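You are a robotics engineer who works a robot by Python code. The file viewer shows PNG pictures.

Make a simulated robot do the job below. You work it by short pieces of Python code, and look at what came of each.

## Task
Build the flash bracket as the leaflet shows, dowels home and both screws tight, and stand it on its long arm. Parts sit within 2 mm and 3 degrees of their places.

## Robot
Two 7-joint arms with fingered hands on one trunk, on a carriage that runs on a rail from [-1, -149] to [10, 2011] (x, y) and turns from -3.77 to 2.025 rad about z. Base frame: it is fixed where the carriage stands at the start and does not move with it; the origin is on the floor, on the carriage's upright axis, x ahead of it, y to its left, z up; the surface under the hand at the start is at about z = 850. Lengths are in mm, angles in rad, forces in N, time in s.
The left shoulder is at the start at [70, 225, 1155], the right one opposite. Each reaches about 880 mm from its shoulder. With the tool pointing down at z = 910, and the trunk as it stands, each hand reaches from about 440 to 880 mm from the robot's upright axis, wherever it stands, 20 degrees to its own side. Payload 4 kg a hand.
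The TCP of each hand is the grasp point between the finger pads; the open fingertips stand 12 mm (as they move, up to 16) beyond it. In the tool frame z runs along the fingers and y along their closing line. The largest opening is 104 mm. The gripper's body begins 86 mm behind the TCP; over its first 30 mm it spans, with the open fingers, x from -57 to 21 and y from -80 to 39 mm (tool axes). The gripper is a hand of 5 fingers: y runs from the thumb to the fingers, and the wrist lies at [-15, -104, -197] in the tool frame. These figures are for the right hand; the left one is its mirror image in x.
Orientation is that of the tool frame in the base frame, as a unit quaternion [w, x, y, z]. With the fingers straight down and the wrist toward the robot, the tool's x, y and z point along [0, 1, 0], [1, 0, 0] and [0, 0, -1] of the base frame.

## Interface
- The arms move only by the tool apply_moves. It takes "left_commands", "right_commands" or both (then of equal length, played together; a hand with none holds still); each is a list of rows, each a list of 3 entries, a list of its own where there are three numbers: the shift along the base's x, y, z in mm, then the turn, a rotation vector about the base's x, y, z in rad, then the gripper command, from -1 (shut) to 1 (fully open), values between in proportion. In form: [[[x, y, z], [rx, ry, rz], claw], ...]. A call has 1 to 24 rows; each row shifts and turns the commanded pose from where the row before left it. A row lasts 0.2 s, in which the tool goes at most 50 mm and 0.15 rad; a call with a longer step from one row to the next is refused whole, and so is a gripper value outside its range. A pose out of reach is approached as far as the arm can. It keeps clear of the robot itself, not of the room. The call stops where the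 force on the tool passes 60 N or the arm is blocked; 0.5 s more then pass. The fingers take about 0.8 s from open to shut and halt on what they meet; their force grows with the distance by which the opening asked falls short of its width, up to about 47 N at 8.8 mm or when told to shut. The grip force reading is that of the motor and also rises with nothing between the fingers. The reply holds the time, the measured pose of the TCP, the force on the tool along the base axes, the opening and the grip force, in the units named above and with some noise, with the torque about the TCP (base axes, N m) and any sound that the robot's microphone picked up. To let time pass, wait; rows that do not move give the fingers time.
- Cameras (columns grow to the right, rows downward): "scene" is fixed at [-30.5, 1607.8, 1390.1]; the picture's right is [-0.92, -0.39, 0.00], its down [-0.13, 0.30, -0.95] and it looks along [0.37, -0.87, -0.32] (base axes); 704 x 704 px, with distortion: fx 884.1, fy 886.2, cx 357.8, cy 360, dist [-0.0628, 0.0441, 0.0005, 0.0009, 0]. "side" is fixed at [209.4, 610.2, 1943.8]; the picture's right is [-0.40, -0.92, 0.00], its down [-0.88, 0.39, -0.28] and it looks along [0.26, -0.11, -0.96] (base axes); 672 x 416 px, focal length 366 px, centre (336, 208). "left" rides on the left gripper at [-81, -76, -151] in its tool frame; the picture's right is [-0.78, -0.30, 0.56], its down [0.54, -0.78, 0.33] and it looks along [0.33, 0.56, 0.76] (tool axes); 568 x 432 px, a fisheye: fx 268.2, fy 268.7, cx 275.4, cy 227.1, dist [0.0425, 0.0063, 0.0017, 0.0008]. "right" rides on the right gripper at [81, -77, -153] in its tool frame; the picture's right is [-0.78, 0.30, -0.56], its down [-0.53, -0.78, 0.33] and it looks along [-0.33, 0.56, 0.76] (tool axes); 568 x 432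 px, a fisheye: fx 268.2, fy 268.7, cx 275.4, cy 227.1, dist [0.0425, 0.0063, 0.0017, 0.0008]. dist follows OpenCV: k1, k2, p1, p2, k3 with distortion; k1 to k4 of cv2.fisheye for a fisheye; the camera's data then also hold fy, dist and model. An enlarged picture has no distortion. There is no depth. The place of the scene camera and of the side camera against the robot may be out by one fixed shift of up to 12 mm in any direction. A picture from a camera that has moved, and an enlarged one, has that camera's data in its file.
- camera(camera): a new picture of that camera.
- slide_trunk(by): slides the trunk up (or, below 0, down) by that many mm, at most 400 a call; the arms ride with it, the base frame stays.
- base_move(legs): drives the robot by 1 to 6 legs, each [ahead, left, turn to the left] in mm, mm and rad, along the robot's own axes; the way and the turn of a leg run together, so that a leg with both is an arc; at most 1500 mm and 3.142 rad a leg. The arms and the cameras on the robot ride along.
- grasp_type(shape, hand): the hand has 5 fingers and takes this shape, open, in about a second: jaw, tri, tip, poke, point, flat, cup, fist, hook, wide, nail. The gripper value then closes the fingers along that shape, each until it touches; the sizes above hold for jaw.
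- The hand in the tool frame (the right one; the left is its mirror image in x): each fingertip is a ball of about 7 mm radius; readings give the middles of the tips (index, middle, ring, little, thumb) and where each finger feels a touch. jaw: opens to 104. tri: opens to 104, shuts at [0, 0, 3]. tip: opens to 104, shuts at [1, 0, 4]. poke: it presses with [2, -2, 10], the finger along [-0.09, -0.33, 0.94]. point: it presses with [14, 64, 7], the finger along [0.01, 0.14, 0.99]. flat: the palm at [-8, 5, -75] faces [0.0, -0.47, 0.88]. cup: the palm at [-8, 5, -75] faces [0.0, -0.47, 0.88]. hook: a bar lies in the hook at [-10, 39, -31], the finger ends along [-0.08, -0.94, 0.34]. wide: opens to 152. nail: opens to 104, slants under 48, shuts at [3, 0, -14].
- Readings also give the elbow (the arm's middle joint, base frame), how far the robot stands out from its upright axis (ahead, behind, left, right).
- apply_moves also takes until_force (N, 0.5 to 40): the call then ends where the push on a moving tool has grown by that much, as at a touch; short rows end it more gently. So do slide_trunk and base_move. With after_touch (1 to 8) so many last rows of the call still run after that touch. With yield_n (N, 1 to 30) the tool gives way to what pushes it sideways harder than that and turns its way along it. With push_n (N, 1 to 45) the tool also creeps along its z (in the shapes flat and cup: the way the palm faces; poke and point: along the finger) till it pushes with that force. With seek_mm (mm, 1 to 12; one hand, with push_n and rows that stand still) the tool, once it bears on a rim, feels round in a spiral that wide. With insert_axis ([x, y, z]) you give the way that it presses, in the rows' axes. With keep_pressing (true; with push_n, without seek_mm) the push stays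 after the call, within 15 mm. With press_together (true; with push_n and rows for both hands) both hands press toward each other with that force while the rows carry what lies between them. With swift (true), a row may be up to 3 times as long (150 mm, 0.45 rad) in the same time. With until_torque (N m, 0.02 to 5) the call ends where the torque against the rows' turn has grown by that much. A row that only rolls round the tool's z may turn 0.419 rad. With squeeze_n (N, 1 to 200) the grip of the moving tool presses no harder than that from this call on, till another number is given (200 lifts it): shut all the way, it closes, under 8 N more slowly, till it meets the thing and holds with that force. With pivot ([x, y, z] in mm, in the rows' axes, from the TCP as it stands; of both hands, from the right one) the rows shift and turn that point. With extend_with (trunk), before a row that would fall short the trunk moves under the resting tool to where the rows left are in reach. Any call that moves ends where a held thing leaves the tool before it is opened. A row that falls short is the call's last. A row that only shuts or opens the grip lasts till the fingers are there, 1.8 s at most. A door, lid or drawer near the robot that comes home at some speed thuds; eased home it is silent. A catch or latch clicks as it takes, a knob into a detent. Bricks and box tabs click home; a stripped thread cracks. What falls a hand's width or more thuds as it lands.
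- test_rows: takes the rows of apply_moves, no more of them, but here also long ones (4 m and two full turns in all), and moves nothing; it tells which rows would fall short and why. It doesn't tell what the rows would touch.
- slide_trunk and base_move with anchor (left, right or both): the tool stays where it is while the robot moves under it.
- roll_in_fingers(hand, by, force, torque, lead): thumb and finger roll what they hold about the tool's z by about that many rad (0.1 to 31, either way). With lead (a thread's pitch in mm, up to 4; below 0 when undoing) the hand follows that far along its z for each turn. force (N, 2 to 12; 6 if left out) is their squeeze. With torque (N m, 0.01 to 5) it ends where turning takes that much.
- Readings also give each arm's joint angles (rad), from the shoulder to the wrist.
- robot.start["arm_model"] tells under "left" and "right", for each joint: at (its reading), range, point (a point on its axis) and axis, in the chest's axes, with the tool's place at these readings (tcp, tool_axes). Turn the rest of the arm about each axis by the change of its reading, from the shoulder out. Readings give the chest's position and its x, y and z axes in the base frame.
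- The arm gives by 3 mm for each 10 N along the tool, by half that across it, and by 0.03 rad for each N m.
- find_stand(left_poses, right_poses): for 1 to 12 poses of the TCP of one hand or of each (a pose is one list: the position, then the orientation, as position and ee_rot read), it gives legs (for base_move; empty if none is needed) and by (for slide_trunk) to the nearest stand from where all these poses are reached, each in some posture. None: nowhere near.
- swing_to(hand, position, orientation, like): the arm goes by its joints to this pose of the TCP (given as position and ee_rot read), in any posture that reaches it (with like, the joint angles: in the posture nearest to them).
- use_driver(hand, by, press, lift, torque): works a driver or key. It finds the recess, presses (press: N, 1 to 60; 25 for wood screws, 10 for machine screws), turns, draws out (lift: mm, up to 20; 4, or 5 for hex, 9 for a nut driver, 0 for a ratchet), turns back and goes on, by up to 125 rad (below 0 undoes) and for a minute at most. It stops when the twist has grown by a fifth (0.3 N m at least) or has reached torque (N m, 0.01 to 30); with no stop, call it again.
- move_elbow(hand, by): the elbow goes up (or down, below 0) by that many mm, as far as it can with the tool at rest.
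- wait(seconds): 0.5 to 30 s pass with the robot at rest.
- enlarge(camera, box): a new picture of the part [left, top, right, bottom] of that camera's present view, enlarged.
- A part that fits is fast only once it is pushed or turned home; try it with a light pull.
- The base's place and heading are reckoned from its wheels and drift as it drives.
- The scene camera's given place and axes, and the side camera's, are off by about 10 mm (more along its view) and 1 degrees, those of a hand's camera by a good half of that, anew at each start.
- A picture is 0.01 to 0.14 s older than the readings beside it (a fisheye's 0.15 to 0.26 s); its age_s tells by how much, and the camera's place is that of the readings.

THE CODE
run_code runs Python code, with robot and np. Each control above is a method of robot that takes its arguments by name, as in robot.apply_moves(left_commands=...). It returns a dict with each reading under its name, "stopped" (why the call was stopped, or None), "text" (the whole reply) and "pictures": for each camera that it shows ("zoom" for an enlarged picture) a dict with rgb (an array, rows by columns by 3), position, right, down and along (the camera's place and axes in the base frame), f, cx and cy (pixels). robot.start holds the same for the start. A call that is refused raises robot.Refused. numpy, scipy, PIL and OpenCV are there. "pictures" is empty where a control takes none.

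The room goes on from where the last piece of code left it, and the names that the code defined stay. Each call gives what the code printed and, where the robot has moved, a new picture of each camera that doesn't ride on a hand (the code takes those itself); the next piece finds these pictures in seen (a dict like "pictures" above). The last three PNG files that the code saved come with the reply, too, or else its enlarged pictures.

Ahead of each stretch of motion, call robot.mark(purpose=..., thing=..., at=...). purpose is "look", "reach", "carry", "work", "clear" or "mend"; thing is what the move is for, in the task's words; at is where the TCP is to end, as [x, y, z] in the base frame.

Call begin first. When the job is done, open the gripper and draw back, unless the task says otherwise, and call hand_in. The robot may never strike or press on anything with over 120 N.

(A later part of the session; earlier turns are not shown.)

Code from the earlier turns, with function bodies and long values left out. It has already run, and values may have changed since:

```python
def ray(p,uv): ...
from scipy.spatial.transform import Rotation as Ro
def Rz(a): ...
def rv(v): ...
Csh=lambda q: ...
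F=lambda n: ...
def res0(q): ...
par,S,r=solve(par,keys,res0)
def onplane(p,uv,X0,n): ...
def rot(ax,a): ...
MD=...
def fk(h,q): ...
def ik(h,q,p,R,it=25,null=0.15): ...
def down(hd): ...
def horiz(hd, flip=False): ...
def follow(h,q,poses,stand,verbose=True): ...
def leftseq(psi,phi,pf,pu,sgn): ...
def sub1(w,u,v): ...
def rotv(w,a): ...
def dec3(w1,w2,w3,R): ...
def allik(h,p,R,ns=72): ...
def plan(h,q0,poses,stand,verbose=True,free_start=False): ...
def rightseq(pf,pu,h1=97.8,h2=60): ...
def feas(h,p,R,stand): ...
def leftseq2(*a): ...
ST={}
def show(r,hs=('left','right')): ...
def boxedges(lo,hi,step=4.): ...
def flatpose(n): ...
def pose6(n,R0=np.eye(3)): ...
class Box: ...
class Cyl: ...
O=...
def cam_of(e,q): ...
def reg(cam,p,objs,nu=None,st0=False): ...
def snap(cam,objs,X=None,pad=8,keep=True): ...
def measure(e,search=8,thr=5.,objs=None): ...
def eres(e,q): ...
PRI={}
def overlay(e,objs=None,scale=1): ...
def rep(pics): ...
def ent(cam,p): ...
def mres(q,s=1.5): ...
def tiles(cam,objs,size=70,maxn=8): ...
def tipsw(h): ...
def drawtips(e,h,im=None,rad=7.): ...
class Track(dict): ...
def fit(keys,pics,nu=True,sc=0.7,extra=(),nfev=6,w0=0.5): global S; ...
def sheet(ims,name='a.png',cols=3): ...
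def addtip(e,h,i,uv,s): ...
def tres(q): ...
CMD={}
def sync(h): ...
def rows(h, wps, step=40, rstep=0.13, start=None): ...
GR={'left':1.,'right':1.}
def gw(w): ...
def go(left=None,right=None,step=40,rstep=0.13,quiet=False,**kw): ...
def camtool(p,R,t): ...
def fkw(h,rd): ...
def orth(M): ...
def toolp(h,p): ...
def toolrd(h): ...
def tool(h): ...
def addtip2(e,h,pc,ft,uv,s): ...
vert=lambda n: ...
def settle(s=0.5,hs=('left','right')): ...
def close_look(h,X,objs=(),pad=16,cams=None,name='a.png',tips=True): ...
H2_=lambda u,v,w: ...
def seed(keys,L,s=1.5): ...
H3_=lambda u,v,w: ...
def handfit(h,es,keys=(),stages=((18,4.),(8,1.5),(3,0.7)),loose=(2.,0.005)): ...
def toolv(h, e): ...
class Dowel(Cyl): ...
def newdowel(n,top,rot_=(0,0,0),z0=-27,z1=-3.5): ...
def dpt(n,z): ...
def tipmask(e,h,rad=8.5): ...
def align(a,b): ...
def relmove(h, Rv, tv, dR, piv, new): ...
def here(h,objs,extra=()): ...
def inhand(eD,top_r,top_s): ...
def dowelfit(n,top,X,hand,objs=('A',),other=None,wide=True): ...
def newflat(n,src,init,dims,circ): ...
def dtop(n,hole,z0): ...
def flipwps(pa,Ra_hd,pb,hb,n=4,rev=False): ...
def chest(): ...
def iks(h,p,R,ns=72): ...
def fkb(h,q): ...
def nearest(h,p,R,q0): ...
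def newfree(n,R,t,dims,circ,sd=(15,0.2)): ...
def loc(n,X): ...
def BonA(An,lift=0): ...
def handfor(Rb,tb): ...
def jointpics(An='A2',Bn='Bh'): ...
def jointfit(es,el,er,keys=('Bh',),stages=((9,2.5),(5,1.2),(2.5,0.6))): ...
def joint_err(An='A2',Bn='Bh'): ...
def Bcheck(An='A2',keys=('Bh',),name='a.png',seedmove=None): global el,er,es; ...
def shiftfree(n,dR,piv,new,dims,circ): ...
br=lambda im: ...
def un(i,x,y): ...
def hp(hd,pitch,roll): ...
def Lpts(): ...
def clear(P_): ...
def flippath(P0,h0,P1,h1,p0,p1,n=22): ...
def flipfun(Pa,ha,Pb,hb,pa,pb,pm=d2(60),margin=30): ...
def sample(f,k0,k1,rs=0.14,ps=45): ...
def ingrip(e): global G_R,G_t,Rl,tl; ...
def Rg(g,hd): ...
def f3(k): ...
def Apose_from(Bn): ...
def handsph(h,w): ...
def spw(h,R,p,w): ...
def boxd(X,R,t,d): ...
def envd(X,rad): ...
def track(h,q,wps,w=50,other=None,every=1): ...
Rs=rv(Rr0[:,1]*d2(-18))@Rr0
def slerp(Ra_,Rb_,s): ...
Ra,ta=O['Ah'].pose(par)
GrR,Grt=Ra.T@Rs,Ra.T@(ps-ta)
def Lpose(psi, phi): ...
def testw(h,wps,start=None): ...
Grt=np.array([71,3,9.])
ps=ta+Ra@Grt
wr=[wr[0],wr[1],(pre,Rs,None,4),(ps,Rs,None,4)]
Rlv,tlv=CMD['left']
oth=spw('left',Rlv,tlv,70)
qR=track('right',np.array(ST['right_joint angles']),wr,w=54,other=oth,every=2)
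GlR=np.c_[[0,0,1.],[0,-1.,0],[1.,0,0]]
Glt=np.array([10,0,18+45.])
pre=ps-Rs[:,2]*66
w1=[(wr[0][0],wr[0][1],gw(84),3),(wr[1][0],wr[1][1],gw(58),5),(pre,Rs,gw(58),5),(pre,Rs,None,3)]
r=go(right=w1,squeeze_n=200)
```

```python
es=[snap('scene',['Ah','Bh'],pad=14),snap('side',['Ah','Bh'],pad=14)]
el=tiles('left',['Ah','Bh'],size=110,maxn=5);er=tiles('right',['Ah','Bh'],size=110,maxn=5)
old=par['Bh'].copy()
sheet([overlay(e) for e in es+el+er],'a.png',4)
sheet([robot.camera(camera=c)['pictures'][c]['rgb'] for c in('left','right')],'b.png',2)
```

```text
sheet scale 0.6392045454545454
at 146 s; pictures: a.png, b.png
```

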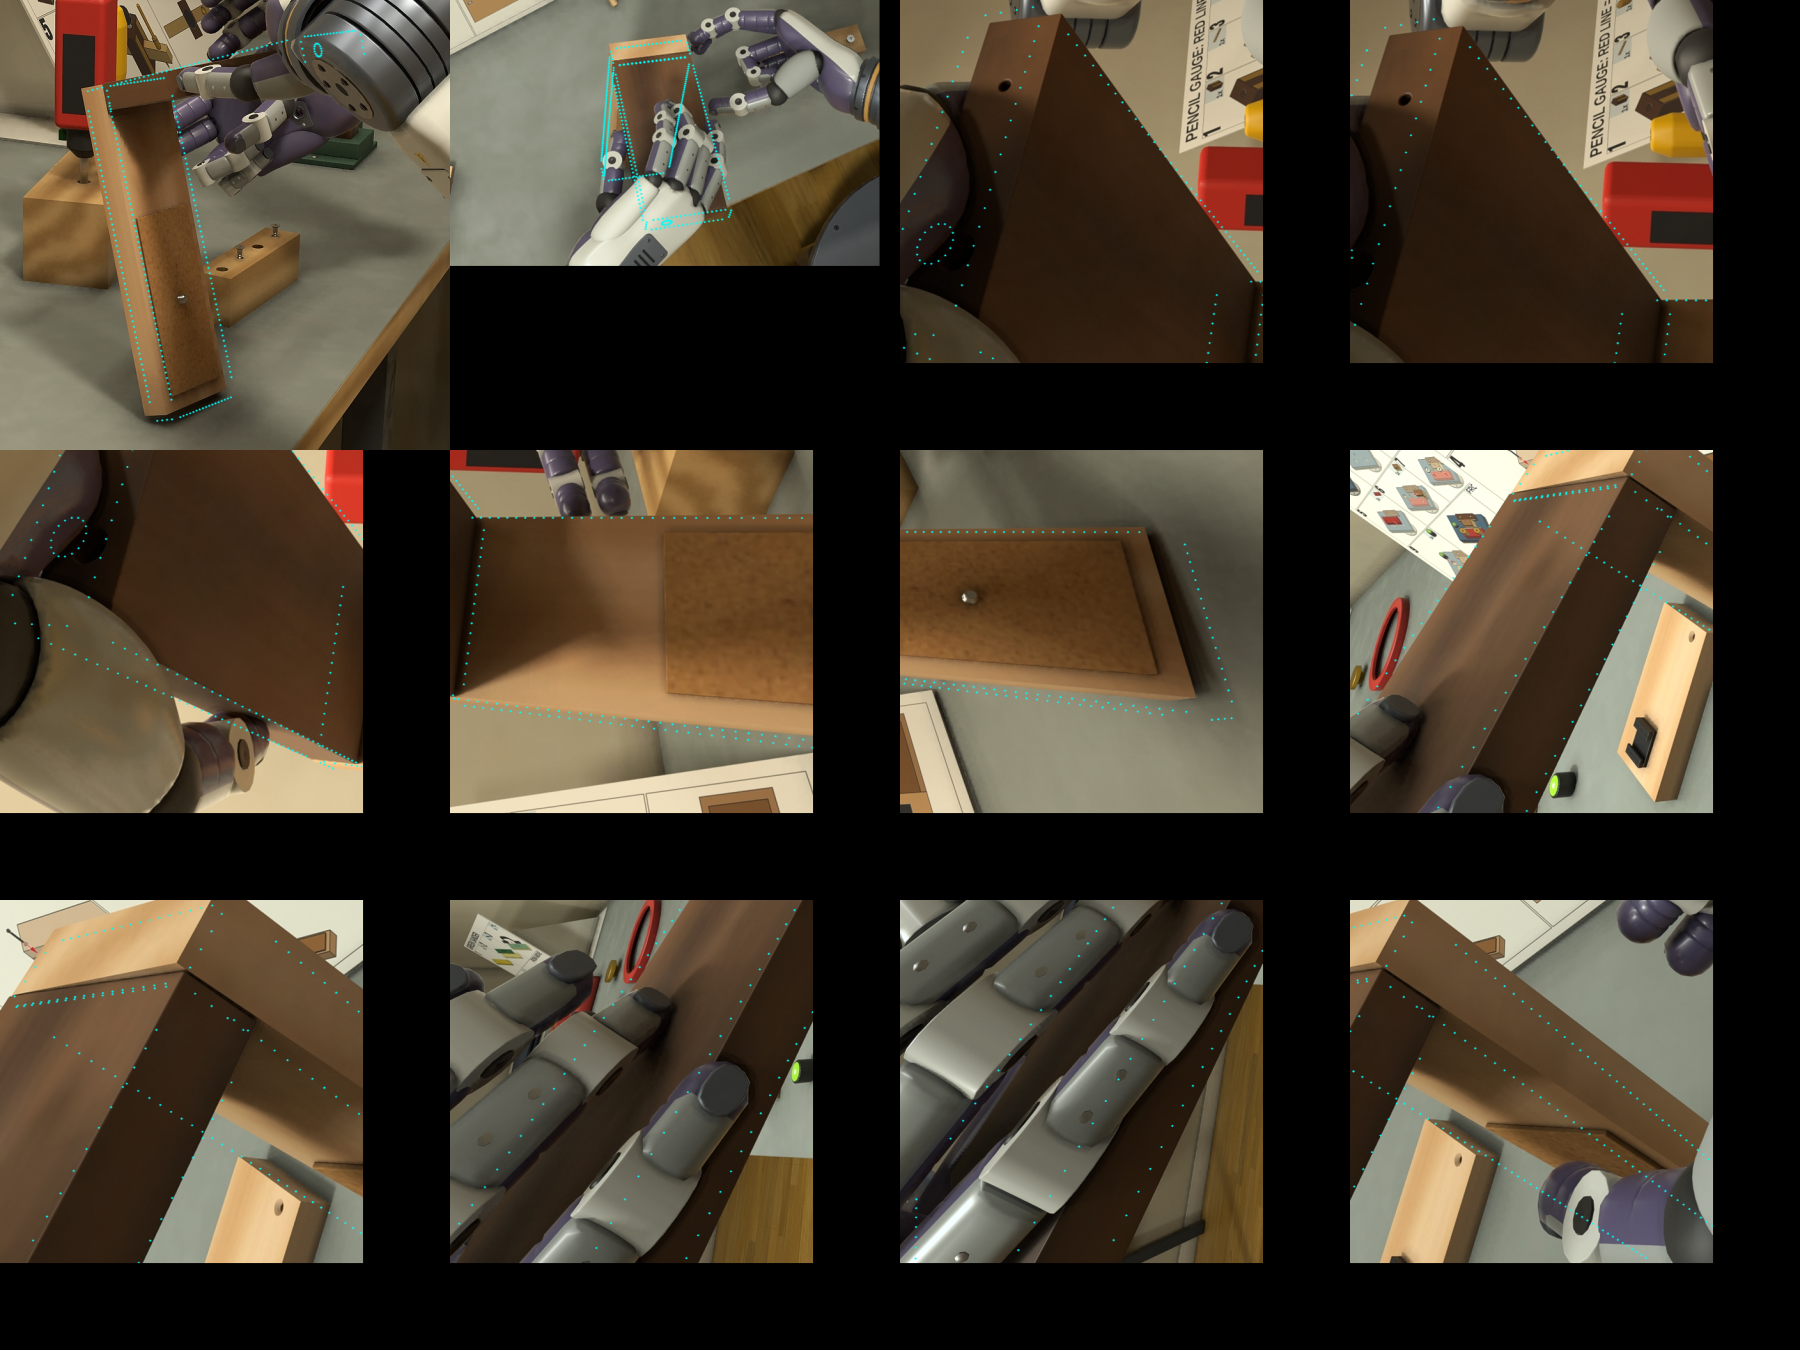

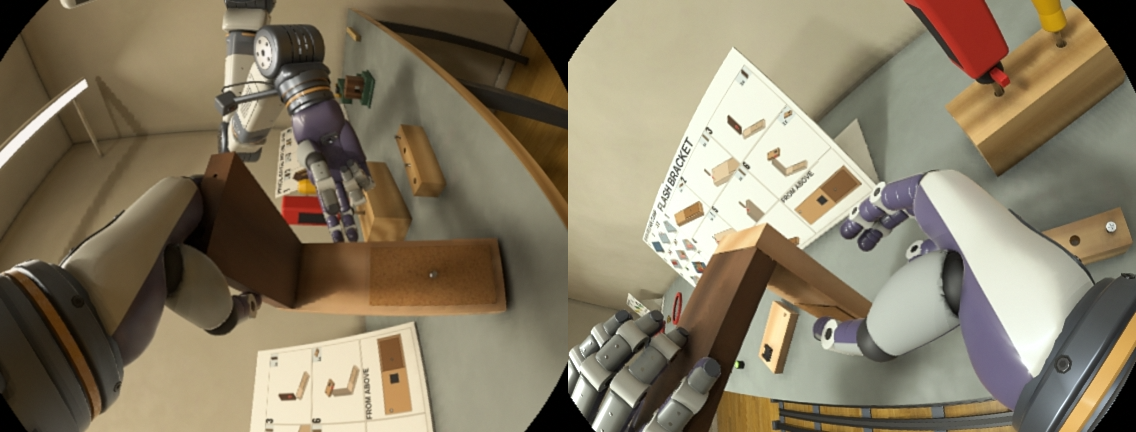

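```python
for srch,sc_ in((16,5.),(12,3.)):
    for x in es[:1]: measure(x,srch,thr=3.5)
    for x in es[1:]+el+er: measure(x,srch*2,thr=3.5)
    for e in el+er: PRI[e['nu']]=(np.zeros(6),np.r_[[1.5]*3,[0.004]*3])
    fit(['Bh'],es+el+er,sc=sc_,nfev=5)
jointfit(es,el,er,keys=('Bh','yawA','gap'))
Ra,ta=O['Ah'].pose(par);print(par['Bh']-old,par['yawA'],par['gap']);print(Ra,ta,[np.round(ta+Ra@[220,v,w],1) for v in(-35,35) for w in(0,18)])
Rrv,trv=toolv('right',er[0]);print(trv,CMD['right'][1],Ra.T@(trv-ta),Ra.T@Rrv)
sheet([overlay(e) for e in es+el+er],'a.png',4)
```

```text
[('scene', 216, 0.27), ('side', 280, 0.81), ('left', 40, 0.13), ('left', 42, 0.18), ('left', 77, 1.21), ('left', 78, 1.25), ('left', 63, 1.06), ('right', 112, 0.34), ('right', 109, 0.21), ('right', 36, 0.87), ('right', 30, 0.52), ('right', 112, 0.17)]
[ 3.322 -0.552  1.632 -0.011 -0.041 -0.007] [0.031] [0.124]
[[-0.282 -0.259 -0.924]
 [ 0.153 -0.963  0.223]
 [-0.947 -0.078  0.311]] [ 413.411  491.43  1061.62 ] [array([360.5, 558.8, 856. ]), array([343.8, 562.8, 861.6]), array([342.3, 491.4, 850.5]), array([325.7, 495.4, 856.1])]
[ 371.336  442.444 1007.157] [ 369.467  440.199 1007.414] [55.954 62.323 11.005] [[-0.958  0.045  0.283]
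 [-0.284 -0.012 -0.959]
 [-0.04  -0.999  0.024]]
sheet scale 0.6392045454545454
at 146 s; pictures: a.png
```

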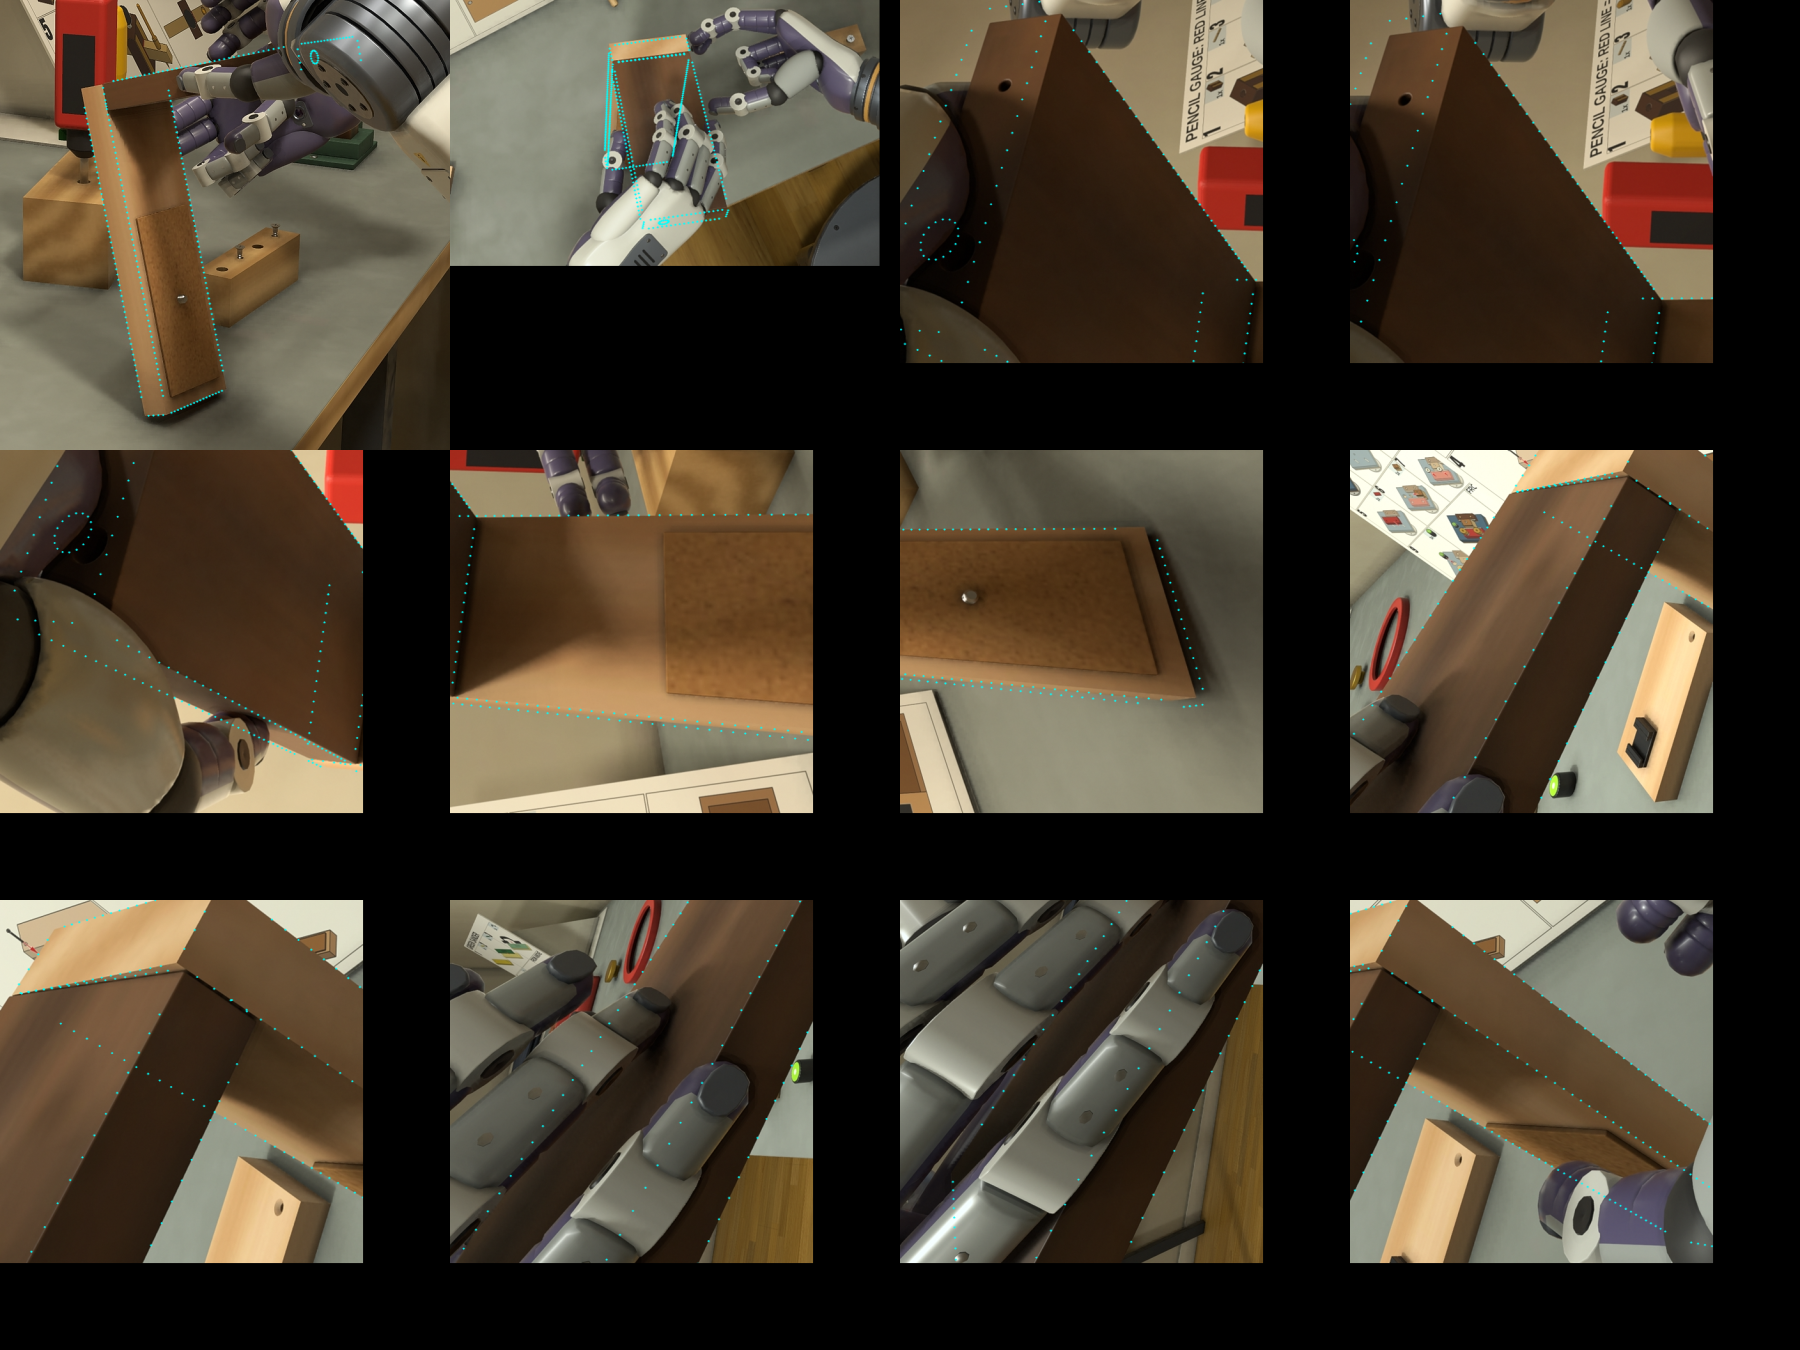

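```python
e=el[3];c=cam_of(e,par)
def onplane(c,uv,R,t,ax,val):
    d=ray(c,uv);d=d[1] if isinstance(d,tuple) else d;o_=R.T@(c['position']-t);d=R.T@d;return o_+d*(val-o_[ax])/d[ax]
s_=0.6392045454545454
print('cork',onplane(c,((665-450)/s_,(535-450)/s_),Ra,ta,2,20),onplane(c,((668-450)/s_,(692-450)/s_),Ra,ta,2,20))
Grt=np.array([68,3,9.]);CMD['right']=(Rrv,trv)
ps=ta+Ra@Grt;Rs=Ra@GrR
print(testw('right',[(ps,Rs)])[:100])
```

```text
Traceback (most recent call last):
  File "code94", line 5, in <module>
    print('cork',onplane(c,((665-450)/s_,(535-450)/s_),Ra,ta,2,20),onplane(c,((668-450)/s_,(692-450)/s_),Ra,ta,2,20))
                 ~~~~~~~^^^^^^^^^^^^^^^^^^^^^^^^^^^^^^^^^^^^^^^^^^
  File "code94", line 3, in onplane
    d=ray(c,uv);d=d[1] if isinstance(d,tuple) else d;o_=R.T@(c['position']-t);d=R.T@d;return o_+d*(val-o_[ax])/d[ax]
                                                                                ~~~^~
ValueError: matmul: Input operand 1 has a mismatch in its core dimension 0, with gufunc signature (n?,k),(k,m?)->(n?,m?) (size 1 is different from 3)
at 146 s; pictures: none, as the robot has not moved
```

```python
def onplane(c,uv,R,t,ax,val):
    d=np.ravel(ray(c,uv));o_=R.T@(c['position']-t);d=R.T@d;return o_+d*(val-o_[ax])/d[ax]
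print('cork',onplane(c,((665-450)/s_,(535-450)/s_),Ra,ta,2,20),onplane(c,((668-450)/s_,(692-450)/s_),Ra,ta,2,20))
Grt=np.array([68,3,9.]);CMD['right']=(Rrv,trv)
ps=ta+Ra@Grt;Rs=Ra@GrR
print(ps,testw('right',[(ps,Rs)])[:200])
```

```text
cork [90.343 26.527 20.   ] [ 90.803 -27.133  20.   ]
[385.151 500.951 999.776] every row is in reach
right fingertips at the last pose, as now bent (base frame): [[422.0, 497.0, 993.0], [416.0, 495.0, 977.0], [361.0, 444.0, 988.0], [355.0, 437.0, 980.0], [352.0, 511.0, 1008.0]]
at 146 s; pictures: scene, side
```

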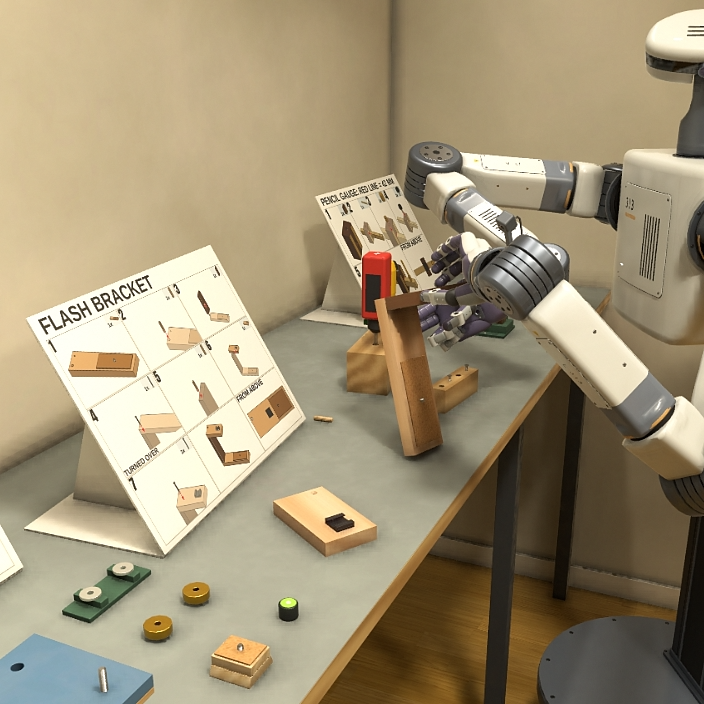

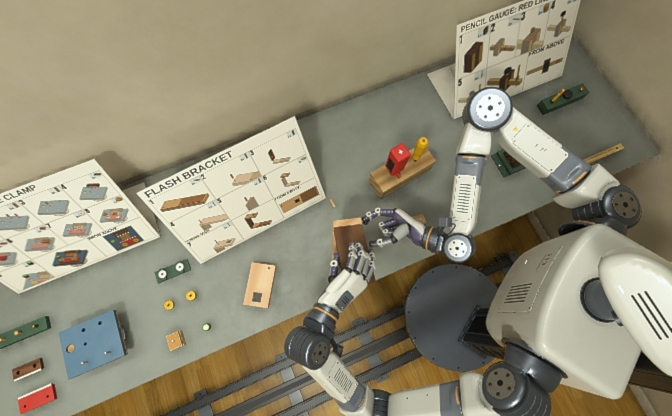

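```python
Grt=np.array([69,4,9.]);ps=ta+Ra@Grt+[0.7,0,0.3]
robot.mark(purpose='mend',thing='long arm',at=[float(x) for x in ps])
r=go(right=[(ps,Rs,gw(50),4),(ps,Rs,gw(44),1),(ps,Rs,-1,1),(ps,Rs,-1,2)])
sheet([robot.camera(camera=c)['pictures'][c]['rgb'] for c in('left','right')],'b.png',2)
```

```text
t 149.9 stopped: None
right [385.1 499.8 996.8] y [ 0.925 -0.224 -0.308] z [ 0.16   0.962 -0.219] F [0.0, 1.6, 0.3] T [-0.01, 0.03, -0.11] w 7.5 g 46.8 q [1.679, 0.098, -1.958, 2.028, -2.808, 1.58, 0.541] elb [475.0, 132.8, 1180.3]
left_mean force: [-0.76, 0.19, -0.94] | left_touch: [[-15.1, 50.9, -1.5], [7.0, 20.4, 8.3], -, -, [13.7, -13.0, -0.6]] | right_mean force: [0.15, 0.09, -0.02] | right_touch: [[8.6, 8.5, 4.0], [-9.8, 8.5, 2.5], -, -, [0.4, -9.8, 1.9]] | right joints allow a turn about the tool's z of: [5.061, -0.524] | stops so far: 1, the hardest at 65 N
right off cmd [-0.462 -0.996 -1.59 ] [-0.003 -0.002 -0.002]
at 150 s; pictures: scene, side, b.png
```

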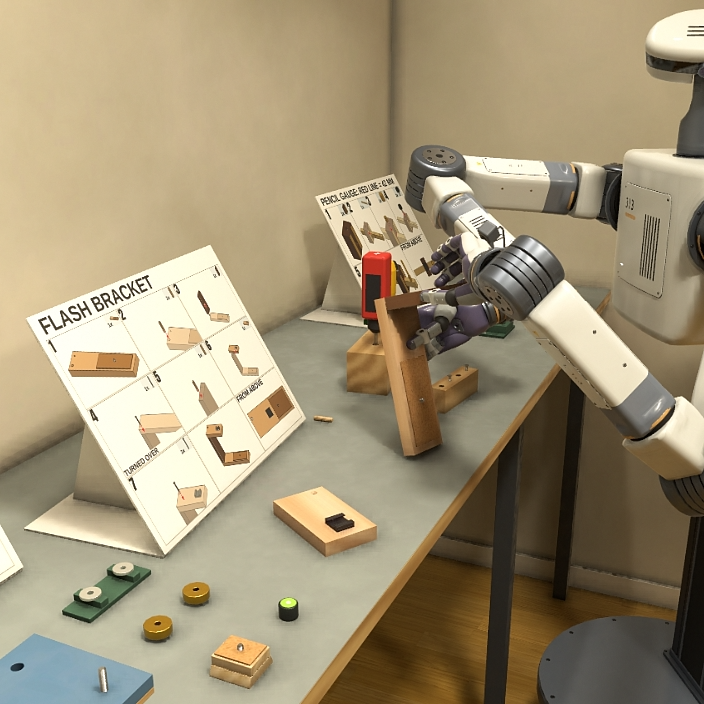

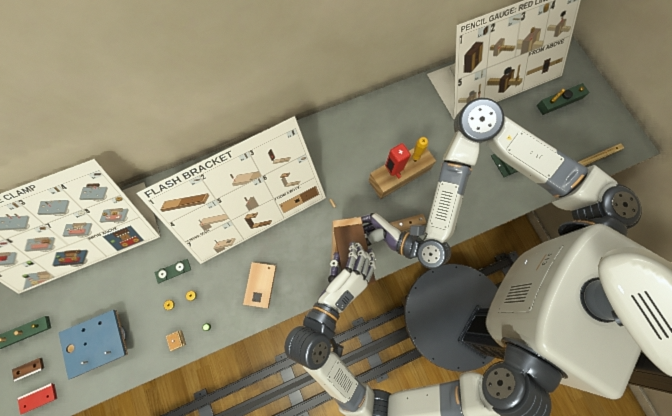

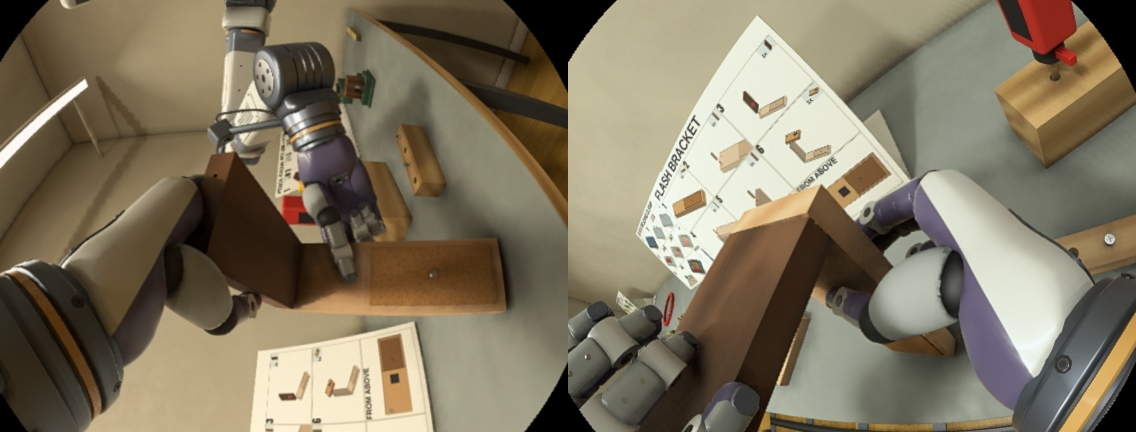

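```python
def margin(h,q): lo,hi=MD[h]['rng'].T;return np.minimum(q-lo,hi-q).min()
for psi in (-20,-30,-40):
  for tf in ((340,530),(370,560),(360,590)):
    Rf=Lpose(np.radians(psi),0);t_=np.r_[tf,1018.6];pl=t_+Rf@Glt;RL=Rf@GlR
    Q,E=iks('left',pl,RL,72);ok=[i for i in range(len(Q)) if E[i,2]<1150 and Q[i,4]>-1 and Q[i,5]<0.3]
    if not ok: print(psi,tf,'none');continue
    i=max(ok,key=lambda i:margin('left',Q[i]));print(psi,tf,np.round(Q[i],2),np.round(E[i]),round(margin('left',Q[i]),2),len(ok))
for psi in (-20,-30,-40):
  for tm in ((371,524),(390,550),(390,580)):
    phi=60;Rm=Lpose(np.radians(psi),np.radians(phi));t_=np.r_[tm,1064];pl=t_+Rm@Glt;RL=Rm@GlR
    Q,E=iks('left',pl,RL,72);ok=[i for i in range(len(Q)) if E[i,2]<1200 and Q[i,4]>-1 and Q[i,5]<0.3]
    i=max(ok,key=lambda i:margin('left',Q[i])) if ok else None
    print(psi,tm,(np.round(Q[i],2),np.round(E[i]),round(margin('left',Q[i]),2),len(ok)) if ok else None,testw('right',[(t_+Rm@Grt,Rm@GrR)]).split('\n')[0][:120])
print(ST['left_joint angles'],ST['left_elbow'])
```

```text
-20 (340, 530) [ 1.03  1.14 -1.78  2.26 -0.88 -1.04 -2.72] [-108.  673. 1066.] 0.26 26
-20 (370, 560) [ 1.23  1.09 -1.93  2.14 -0.84 -1.   -2.61] [ -82.  681. 1087.] 0.37 27
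-20 (360, 590) [ 1.17  1.17 -1.84  2.1  -0.89 -0.89 -2.55] [-109.  678. 1088.] 0.41 28
-30 (340, 530) [-0.14 -0.04  0.23  2.2   1.04 -0.81  0.69] [-79. 323. 811.] 0.32 23
-30 (370, 560) [-0.03  0.04  0.19  2.07  1.04 -0.75  0.74] [-62. 367. 811.] 0.44 25
-30 (360, 590) [ 0.02  0.83 -0.3   2.03  0.14 -0.15  2.22] [-173.  568.  917.] 0.49 25
-40 (340, 530) [-0.07  0.84 -0.28  2.11  1.13 -0.12  1.22] [-190.  560.  919.] 0.4 23
-40 (370, 560) [ 0.08  0.82 -0.34  1.98  1.46 -0.15  0.92] [-159.  574.  917.] 0.53 24
-40 (360, 590) [ 0.05  0.82 -0.25  1.92  1.85 -0.22  0.55] [-165.  572.  917.] 0.59 26
-20 (371, 524) (array([ 1.31,  1.02, -1.14,  2.39,  0.84, -1.63,  2.05]), array([ -51.,  685., 1110.]), np.float64(0.13), 11) every row is in reach
-20 (390, 550) (array([ 1.26,  1.02, -1.09,  2.29,  0.82, -1.58,  1.96]), array([ -50.,  684., 1101.]), np.float64(0.23), 14) every row is in reach
-20 (390, 580) (array([ 1.18,  1.05, -0.99,  2.23,  0.83, -1.53,  1.86]), array([ -66.,  682., 1091.]), np.float64(0.28), 18) every row is in reach
-30 (371, 524) (array([ 1.19,  1.09, -1.  ,  2.34,  0.9 , -1.46,  1.81]), array([ -78.,  683., 1096.]), np.float64(0.17), 15) every row is in reach
-30 (390, 550) (array([ 1.16,  1.07, -0.96,  2.24,  0.9 , -1.41,  1.72]), array([ -72.,  682., 1090.]), np.float64(0.28), 17) every row is in reach
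-30 (390, 580) (array([ 1.08,  1.09, -0.87,  2.17,  0.92, -1.37,  1.62]), array([ -84.,  680., 1082.]), np.float64(0.34), 19) every row is in reach
-40 (371, 524) (array([ 1.08,  1.12, -0.87,  2.27,  1.  , -1.31,  1.55]), array([ -94.,  680., 1085.]), np.float64(0.24), 17) right hand would fall short: row 1 (row 1: the arm would meet the robot's body; short by 1.0 mm and 0.227 rad; another p
-40 (390, 550) (array([ 1.08,  1.09, -0.86,  2.16,  1.01, -1.28,  1.46]), array([ -84.,  679., 1081.]), np.float64(0.35), 18) right hand would fall short: row 1 (row 1: the arm would meet the robot's body; short by 5.0 mm and 0.14 rad; another po
-40 (390, 580) (array([ 1.02,  1.1 , -0.78,  2.09,  1.05, -1.26,  1.35]), array([ -92.,  677., 1075.]), np.float64(0.43), 20) right hand would fall short: row 1 (row 1: the arm would meet the robot's body; short by 9.0 mm and 0.122 rad; no clear 
[0.546, 0.667, -0.002, 1.915, 1.997, -1.433, -1.623] [-39.7, 609.2, 934.0]
at 150 s; pictures: scene, side
```

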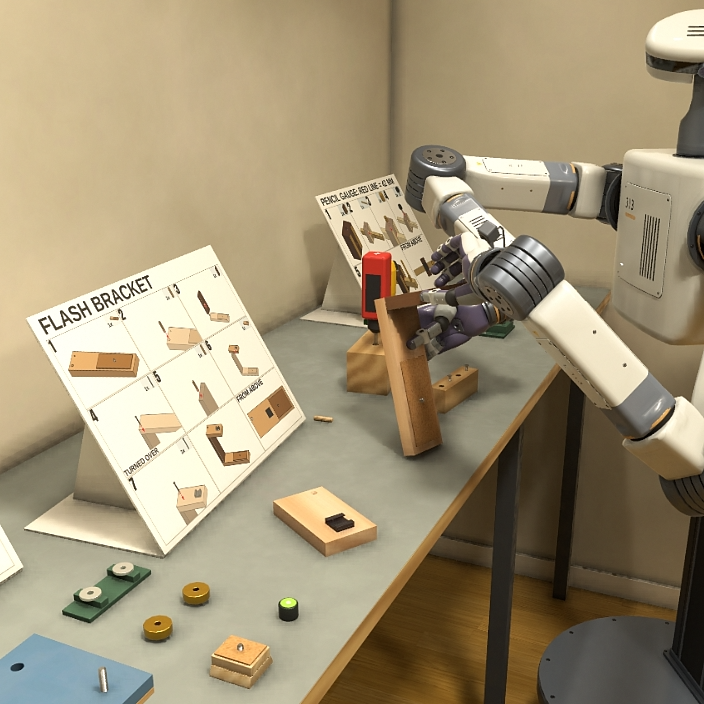

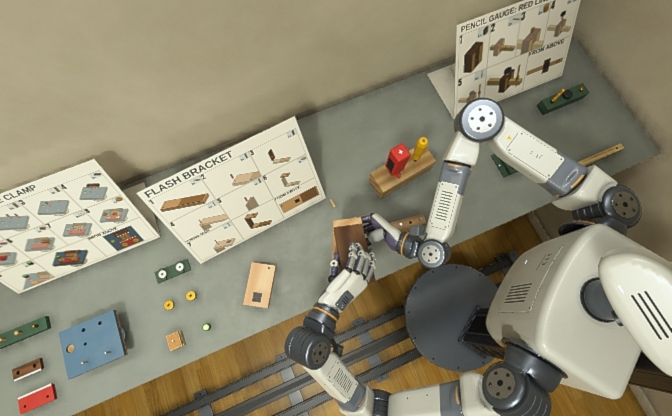

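```python
def expand(h,wps,start=None):
    R0,p0=start or CMD[h];out=[];g0=GR[h]
    for w in wps:
        p=p0 if w[0] is None else np.array(w[0],float);R=R0 if w[1] is None else w[1];g=g0 if w[2] is None else w[2];n=w[3];dv=Ro.from_matrix(R@R0.T).as_rotvec()
        for i in range(1,n+1): out.append((p0+(p-p0)*i/n,rv(dv*i/n)@R0,g0+(g-g0)*i/n))
        if np.linalg.norm(dv)/n>0.15 or np.linalg.norm(p-p0)/n>50: print('STEP too long',h,np.round(p),np.linalg.norm(dv)/n,np.linalg.norm(p-p0)/n)
        p0,R0,g0=p,R,g
    return out
def Ld(X,rad,Rl_,tl_,withC=False):
    q=(X-tl_)@Rl_;f=lambda lo,hi:int((np.linalg.norm(np.maximum(np.maximum(np.array(lo)-q,q-np.array(hi)),0),axis=1)-rad).min())
    return f((0,-35,0),(220,35,21)),f((0,-35,18),(18,35,168))
def armsph(h,q,R,p,w):
    _,_,Ps=fkb(h,q);X,rad=spw(h,R,p,w);fa=np.array([Ps[3]+(Ps[5]-Ps[3])*t for t in np.linspace(0,1,6)]);return np.vstack([X,fa]),np.r_[rad,58,50,42,42,42,50],Ps[3]
def sim(wl,wr_,carry=None,G=None,wid={},every=2,Lfix=None,skip=('A','B')):
    Rc,o=chest();P={'left':expand('left',wl) if wl else [(CMD['left'][1],CMD['left'][0],GR['left'])],'right':expand('right',wr_) if wr_ else [(CMD['right'][1],CMD['right'][0],GR['right'])]}
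    n=max(len(v) for v in P.values());Q={h:np.array(ST[h+'_joint angles']) for h in P}
    for k in range(n):
        S_={};txt=''
        for h in P:
            p,R,g=P[h][min(k,len(P[h])-1)];Q[h],e=ik(h,Q[h],Rc.T@(p-o),Rc.T@R,it=8,null=0);S_[h]=armsph(h,Q[h],R,p,wid.get(h,(g+1)*52))+(e,p,R)
        if carry: p,R=S_[carry][4:];Rl_=R@G[0].T;tl_=p-Rl_@G[1]
        else: Rl_,tl_=Lfix or O['Ah'].pose(par)
        if (k+1)%every and k<n-1: continue
        a,b=S_['left'],S_['right'];hh=int((np.linalg.norm(a[0][:,None]-b[0][None],axis=2)-a[1][:,None]-b[1][None]).min())
        cor=np.array([tl_+Rl_@[u,v,w] for u,w in((0,0),(220,0),(220,18),(0,168),(18,168)) for v in(-35,35)])
        print(k+1,'hands',hh,'Lmin z',np.round(cor[:,2].min()-850.55))
        for h in P:
            if len(P[h])<2: continue
            s=S_[h];d={x:y for x,y in envd(s[0],s[1]).items() if y<40 and x not in skip}
            print('   ',h[0],np.round(s[4]),np.round(Q[h],2),'e%.0f'%s[3],'elb',np.round(s[2]),'L',Ld(s[0],s[1],Rl_,tl_) if h!=carry else '',d)
    return Q
Glt=np.array([7.5,0,63.])
Rm=Lpose(np.radians(-28),np.radians(60));tm=np.array([390,572,1068.]);RLg=Rm@GlR;plg=tm+Rm@Glt;plpre=plg-RLg[:,2]*55
Rl0,tl0=CMD['left'];uA=Ra[:,0]
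p1=tl0-uA*4+Rl0[:,1]*2;p2=tl0-uA*42+Rl0[:,1]*8+[-8,12,0]
# turn split in two halves, the middle with the wrist toward the robot
Rmid=Rz(np.radians(-15))@rv([0,np.radians(-42),0])@down(0);print(Rmid)
pmid=np.array([330,590,1135.])
wl=[(p1,Rl0,1,1),(p2,Rl0,1,2),(pmid,Rmid,1,10),(plpre,RLg,gw(96),11)]
Rq=slerp(Ra,Rm,0.12) if False else None
wr_=[(None,None,-1,2),(ps+[2,2,12],Rs,-1,2),(tm+Rm@Grt+[-6,-30,-2],Ro.from_rotvec(Ro.from_matrix(Rm@Ra.T).as_rotvec()*0.45).as_matrix()@Rs,-1,5),(tm+Rm@Grt,Rm@GrR,-1,6)]
Q=sim(wl,wr_,'right',(GrR,Grt),wid={'right':18},every=2)
```

```text
[[ 0.259  0.718  0.646]
 [ 0.966 -0.192 -0.173]
 [ 0.     0.669 -0.743]]
2 hands 48 Lmin z 0.0
    l [ 326.  527. 1104.] [ 0.63  0.68 -0.02  1.92  2.01 -1.44 -1.55] e0 elb [-29. 619. 948.] L (74, 13) {}
    r [385. 500. 999.] [ 1.68  0.1  -1.95  2.03 -2.8   1.58  0.54] e0 elb [ 475.  134. 1181.] L  {}
4 hands 53 Lmin z 12.0
    l [ 327.  533. 1124.] [ 0.66  0.7  -0.02  1.92  2.   -1.38 -1.41] e0 elb [-30. 625. 957.] L (80, 18) {}
    r [ 387.  502. 1011.] [ 1.7   0.11 -1.93  2.03 -2.78  1.57  0.52] e0 elb [ 475.  132. 1188.] L  {}
6 hands 55 Lmin z 5.0
    l [ 328.  546. 1126.] [ 0.61  0.74  0.01  1.96  1.95 -1.27 -1.2 ] e0 elb [-48. 626. 956.] L (82, 10) {}
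    r [ 395.  512. 1007.] [ 1.72  0.03 -1.98  1.96 -2.77  1.65  0.46] e0 elb [ 460.  155. 1194.] L  {}
8 hands 66 Lmin z 1.0
    l [ 329.  558. 1129.] [ 0.57  0.79  0.02  2.    1.87 -1.15 -0.95] e0 elb [-66. 629. 961.] L (87, 5) {}
    r [ 402.  521. 1004.] [ 1.74 -0.05 -2.03  1.87 -2.76  1.71  0.39] e0 elb [ 444.  176. 1198.] L  {}
10 hands 87 Lmin z 0.0
    l [ 329.  571. 1131.] [ 0.55  0.85  0.02  2.03  1.78 -1.06 -0.68] e0 elb [-83. 635. 970.] L (93, 24) {}
    r [ 407.  531. 1002.] [ 1.75 -0.14 -2.08  1.78 -2.75  1.78  0.32] e0 elb [ 425.  197. 1199.] L  {}
12 hands 89 Lmin z 5.0
    l [ 330.  584. 1134.] [ 0.55  0.92 -0.01  2.06  1.66 -0.99 -0.37] e0 elb [-98. 642. 985.] L (93, 44) {}
    r [ 409.  541. 1003.] [ 1.75 -0.23 -2.13  1.69 -2.74  1.83  0.24] e0 elb [ 405.  217. 1200.] L  {}
14 hands 64 Lmin z 13.0
    l [ 329.  592. 1130.] [ 0.55  0.98 -0.04  2.12  1.49 -0.96 -0.01] e0 elb [-113.  648. 1000.] L (85, 56) {}
    r [ 411.  551. 1003.] [ 1.75 -0.31 -2.2   1.6  -2.73  1.88  0.16] e0 elb [ 383.  235. 1197.] L  {}
16 hands 46 Lmin z 18.0
    l [ 328.  595. 1119.] [ 0.56  1.02 -0.08  2.19  1.27 -1.    0.38] e0 elb [-120.  651. 1009.] L (77, 55) {}
    r [ 412.  556. 1004.] [ 1.75 -0.35 -2.23  1.54 -2.73  1.9   0.12] e0 elb [ 373.  243. 1195.] L  {}
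18 hands 36 Lmin z 18.0
    l [ 326.  599. 1109.] [ 0.61  1.02 -0.13  2.23  1.09 -1.14  0.72] e0 elb [-112.  654. 1013.] L (66, 51) {}
    r [ 412.  556. 1004.] [ 1.75 -0.35 -2.23  1.54 -2.73  1.9   0.12] e0 elb [ 373.  243. 1195.] L  {}
20 hands 30 Lmin z 18.0
    l [ 324.  602. 1098.] [ 0.7   0.98 -0.21  2.25  0.98 -1.34  1.  ] e0 elb [ -93.  658. 1016.] L (56, 48) {}
    r [ 412.  556. 1004.] [ 1.75 -0.35 -2.23  1.54 -2.73  1.9   0.12] e0 elb [ 373.  243. 1195.] L  {}
22 hands 28 Lmin z 18.0
    l [ 323.  605. 1088.] [ 0.79  0.93 -0.29  2.24  0.92 -1.55  1.23] e0 elb [ -68.  661. 1019.] L (49, 44) {}
    r [ 412.  556. 1004.] [ 1.75 -0.35 -2.23  1.54 -2.73  1.9   0.12] e0 elb [ 373.  243. 1195.] L  {}
24 hands 31 Lmin z 18.0
    l [ 321.  609. 1078.] [ 0.88  0.87 -0.36  2.2   0.9  -1.76  1.43] e0 elb [ -42.  662. 1022.] L (51, 39) {}
    r [ 412.  556. 1004.] [ 1.75 -0.35 -2.23  1.54 -2.73  1.9   0.12] e0 elb [ 373.  243. 1195.] L  {}
at 150 s; pictures: none, as the robot has not moved
```

```python
Rm=Lpose(np.radians(-27),np.radians(60));tm=np.array([390,568,1070.]);RLg=Rm@GlR;plg=tm+Rm@Glt;plpre=plg-RLg[:,2]*50
p1=tl0-uA*4+Rl0[:,1]*2;p2=tl0-uA*58+Rl0[:,1]*6+[-8,14,0]
pmid=np.array([328,605,1150.])
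wl=[(p1,Rl0,1,1),(p2,Rl0,1,2),(pmid,Rmid,1,10),(plpre,RLg,gw(96),11)]
dR=Ro.from_matrix(Rm@Ra.T).as_rotvec();pm=tm+Rm@Grt
wr_=[(None,None,-1,3),(ps+[3,3,12],rv(dR*0.04)@Rs,-1,2),(ps*0.55+pm*0.45+[0,0,18],rv(dR*0.45)@Rs,-1,5),(pm,Rm@GrR,-1,7)]
Q=sim(wl,wr_,'right',(GrR,Grt),wid={'right':18},every=3)
def test2(wl,wr_):
    rr={}
    for h,w in(('left',wl),('right',wr_)):
        if w: rr[h]=rows(h,w)[0]
    n=max(len(v) for v in rr.values())
    for h in rr: rr[h]+=[[[0,0,0],[0,0,0],rr[h][-1][2]]]*(n-len(rr[h]))
    t_=robot.test_rows(**{h+'_commands':v for h,v in rr.items()})['text'];print(n,'rows:',' | '.join(l[:330] for l in t_.split('\n') if 'fingertips' not in l))
test2(wl,wr_);print(ST['left_fingertips'] if 'left_fingertips' in ST else list(ST))
```

```text
3 hands 51 Lmin z 0.0
    l [ 332.  528. 1137.] [ 0.74  0.68 -0.06  1.88  2.02 -1.45 -1.49] e0 elb [-11. 630. 968.] L (85, 31) {}
    r [385. 500. 999.] [ 1.68  0.1  -1.95  2.03 -2.8   1.58  0.54] e0 elb [ 475.  134. 1181.] L  {}
6 hands 70 Lmin z 11.0
    l [ 331.  551. 1141.] [ 0.66  0.75 -0.01  1.93  1.95 -1.28 -1.18] e0 elb [-40. 633. 966.] L (89, 25) {}
    r [ 390.  507. 1013.] [ 1.72  0.05 -1.95  1.99 -2.76  1.63  0.48] e0 elb [ 465.  147. 1195.] L  {}
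9 hands 92 Lmin z 16.0
    l [ 330.  574. 1145.] [ 0.62  0.83  0.01  1.98  1.85 -1.12 -0.81] e0 elb [-69. 639. 975.] L (88, 13) {}
    r [ 396.  520. 1018.] [ 1.76 -0.05 -2.01  1.9  -2.74  1.73  0.38] e0 elb [ 443.  176. 1207.] L  {}
12 hands 119 Lmin z 15.0
    l [ 328.  597. 1149.] [ 0.61  0.93 -0.01  2.01  1.7  -1.02 -0.38] e0 elb [-94. 648. 996.] L (98, 35) {}
    r [ 402.  532. 1016.] [ 1.78 -0.16 -2.08  1.79 -2.73  1.81  0.29] e0 elb [ 418.  202. 1210.] L  {}
15 hands 81 Lmin z 16.0
    l [ 327.  605. 1136.] [ 0.59  1.04 -0.07  2.12  1.42 -0.96  0.17] e0 elb [-120.  654. 1016.] L (91, 56) {}
    r [ 408.  544. 1010.] [ 1.78 -0.27 -2.17  1.66 -2.73  1.87  0.2 ] e0 elb [ 393.  226. 1206.] L  {}
18 hands 47 Lmin z 20.0
    l [ 325.  604. 1116.] [ 0.64  1.05 -0.16  2.22  1.11 -1.13  0.74] e0 elb [-116.  658. 1024.] L (72, 56) {}
    r [ 412.  552. 1006.] [ 1.77 -0.34 -2.23  1.58 -2.73  1.89  0.13] e0 elb [ 376.  240. 1200.] L  {}
21 hands 33 Lmin z 20.0
    l [ 324.  603. 1096.] [ 0.77  0.98 -0.28  2.25  0.94 -1.44  1.15] e0 elb [ -83.  663. 1025.] L (53, 45) {}
    r [ 412.  552. 1006.] [ 1.77 -0.34 -2.23  1.58 -2.73  1.89  0.13] e0 elb [ 376.  240. 1200.] L  {}
24 hands 30 Lmin z 20.0
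    l [ 322.  602. 1075.] [ 0.89  0.88 -0.4   2.22  0.89 -1.76  1.48] e0 elb [ -40.  663. 1025.] L (47, 35) {}
    r [ 412.  552. 1006.] [ 1.77 -0.34 -2.23  1.58 -2.73  1.89  0.13] e0 elb [ 376.  240. 1200.] L  {}
24 rows: every row is in reach
[[-16.7, 53.7, 1.0], [11.2, 23.2, 1.1], [27.4, 31.3, -0.5], [41.9, 34.6, -11.8], [17.0, -17.2, -2.0]]
at 150 s; pictures: scene, side
```

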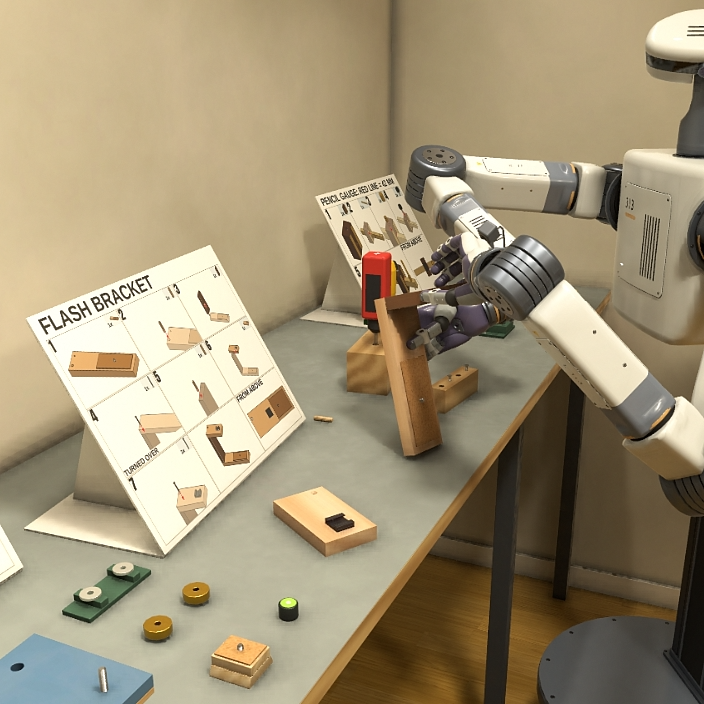

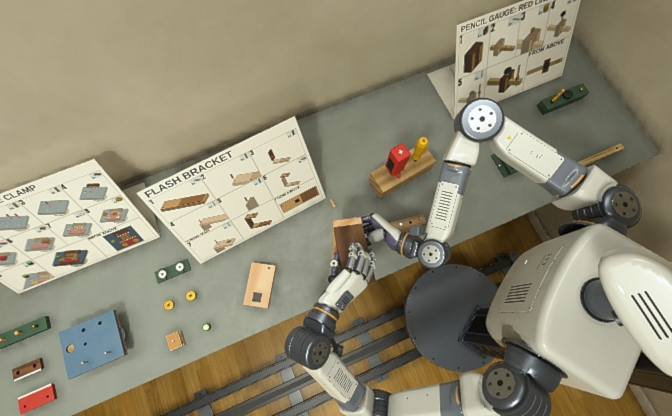

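```python
robot.mark(purpose='mend',thing='upright',at=[float(x) for x in plpre])
r=go(left=[(p1,Rl0,1,1),(p1-uA*6,Rl0,1,1),(p2,Rl0,1,2)])
show(r,('right',))
es=[snap('scene',['Ah','Bh'],pad=14),snap('side',['Ah','Bh'],pad=14)]
sheet([overlay(e) for e in es]+[robot.camera(camera=c)['pictures'][c]['rgb'] for c in('left','right')],'b.png',2)
```

```text
t 151.2 stopped: None
left [ 333.9  528.1 1132.3] y [-0.075 -0.931  0.358] z [ 0.818 -0.263 -0.511] F [0.7, -0.1, -0.1] T [0.02, 0.02, 0.01] w 95.6 g 0.0 q [0.721, 0.67, -0.045, 1.887, 2.007, -1.44, -1.501] elb [-8.6, 627.0, 964.3]
right_touch: [[8.6, 8.5, 5.1], [-9.6, 8.2, 3.3], -, -, [0.2, -9.4, 1.6]] | left joints allow a turn about the tool's z of: [2.094, -2.094] | stops so far: 1, the hardest at 65 N
left off cmd [ 3.052 -2.028 -2.761] [-0.008 -0.013  0.003]
t 151.2 stopped: None
right [384.8 499.4 996.3] y [ 0.925 -0.222 -0.308] z [ 0.157  0.963 -0.22 ] F [0.0, 0.0, 0.7] T [-0.03, 0.02, -0.01] w 6.5 g 47.0 q [1.679, 0.098, -1.96, 2.03, -2.81, 1.578, 0.541] elb [475.0, 132.8, 1180.3]
right_touch: [[8.6, 8.5, 5.1], [-9.6, 8.2, 3.3], -, -, [0.2, -9.4, 1.6]] | left joints allow a turn about the tool's z of: [2.094, -2.094] | stops so far: 1, the hardest at 65 N
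at 155 s; pictures: scene, side, b.png
```

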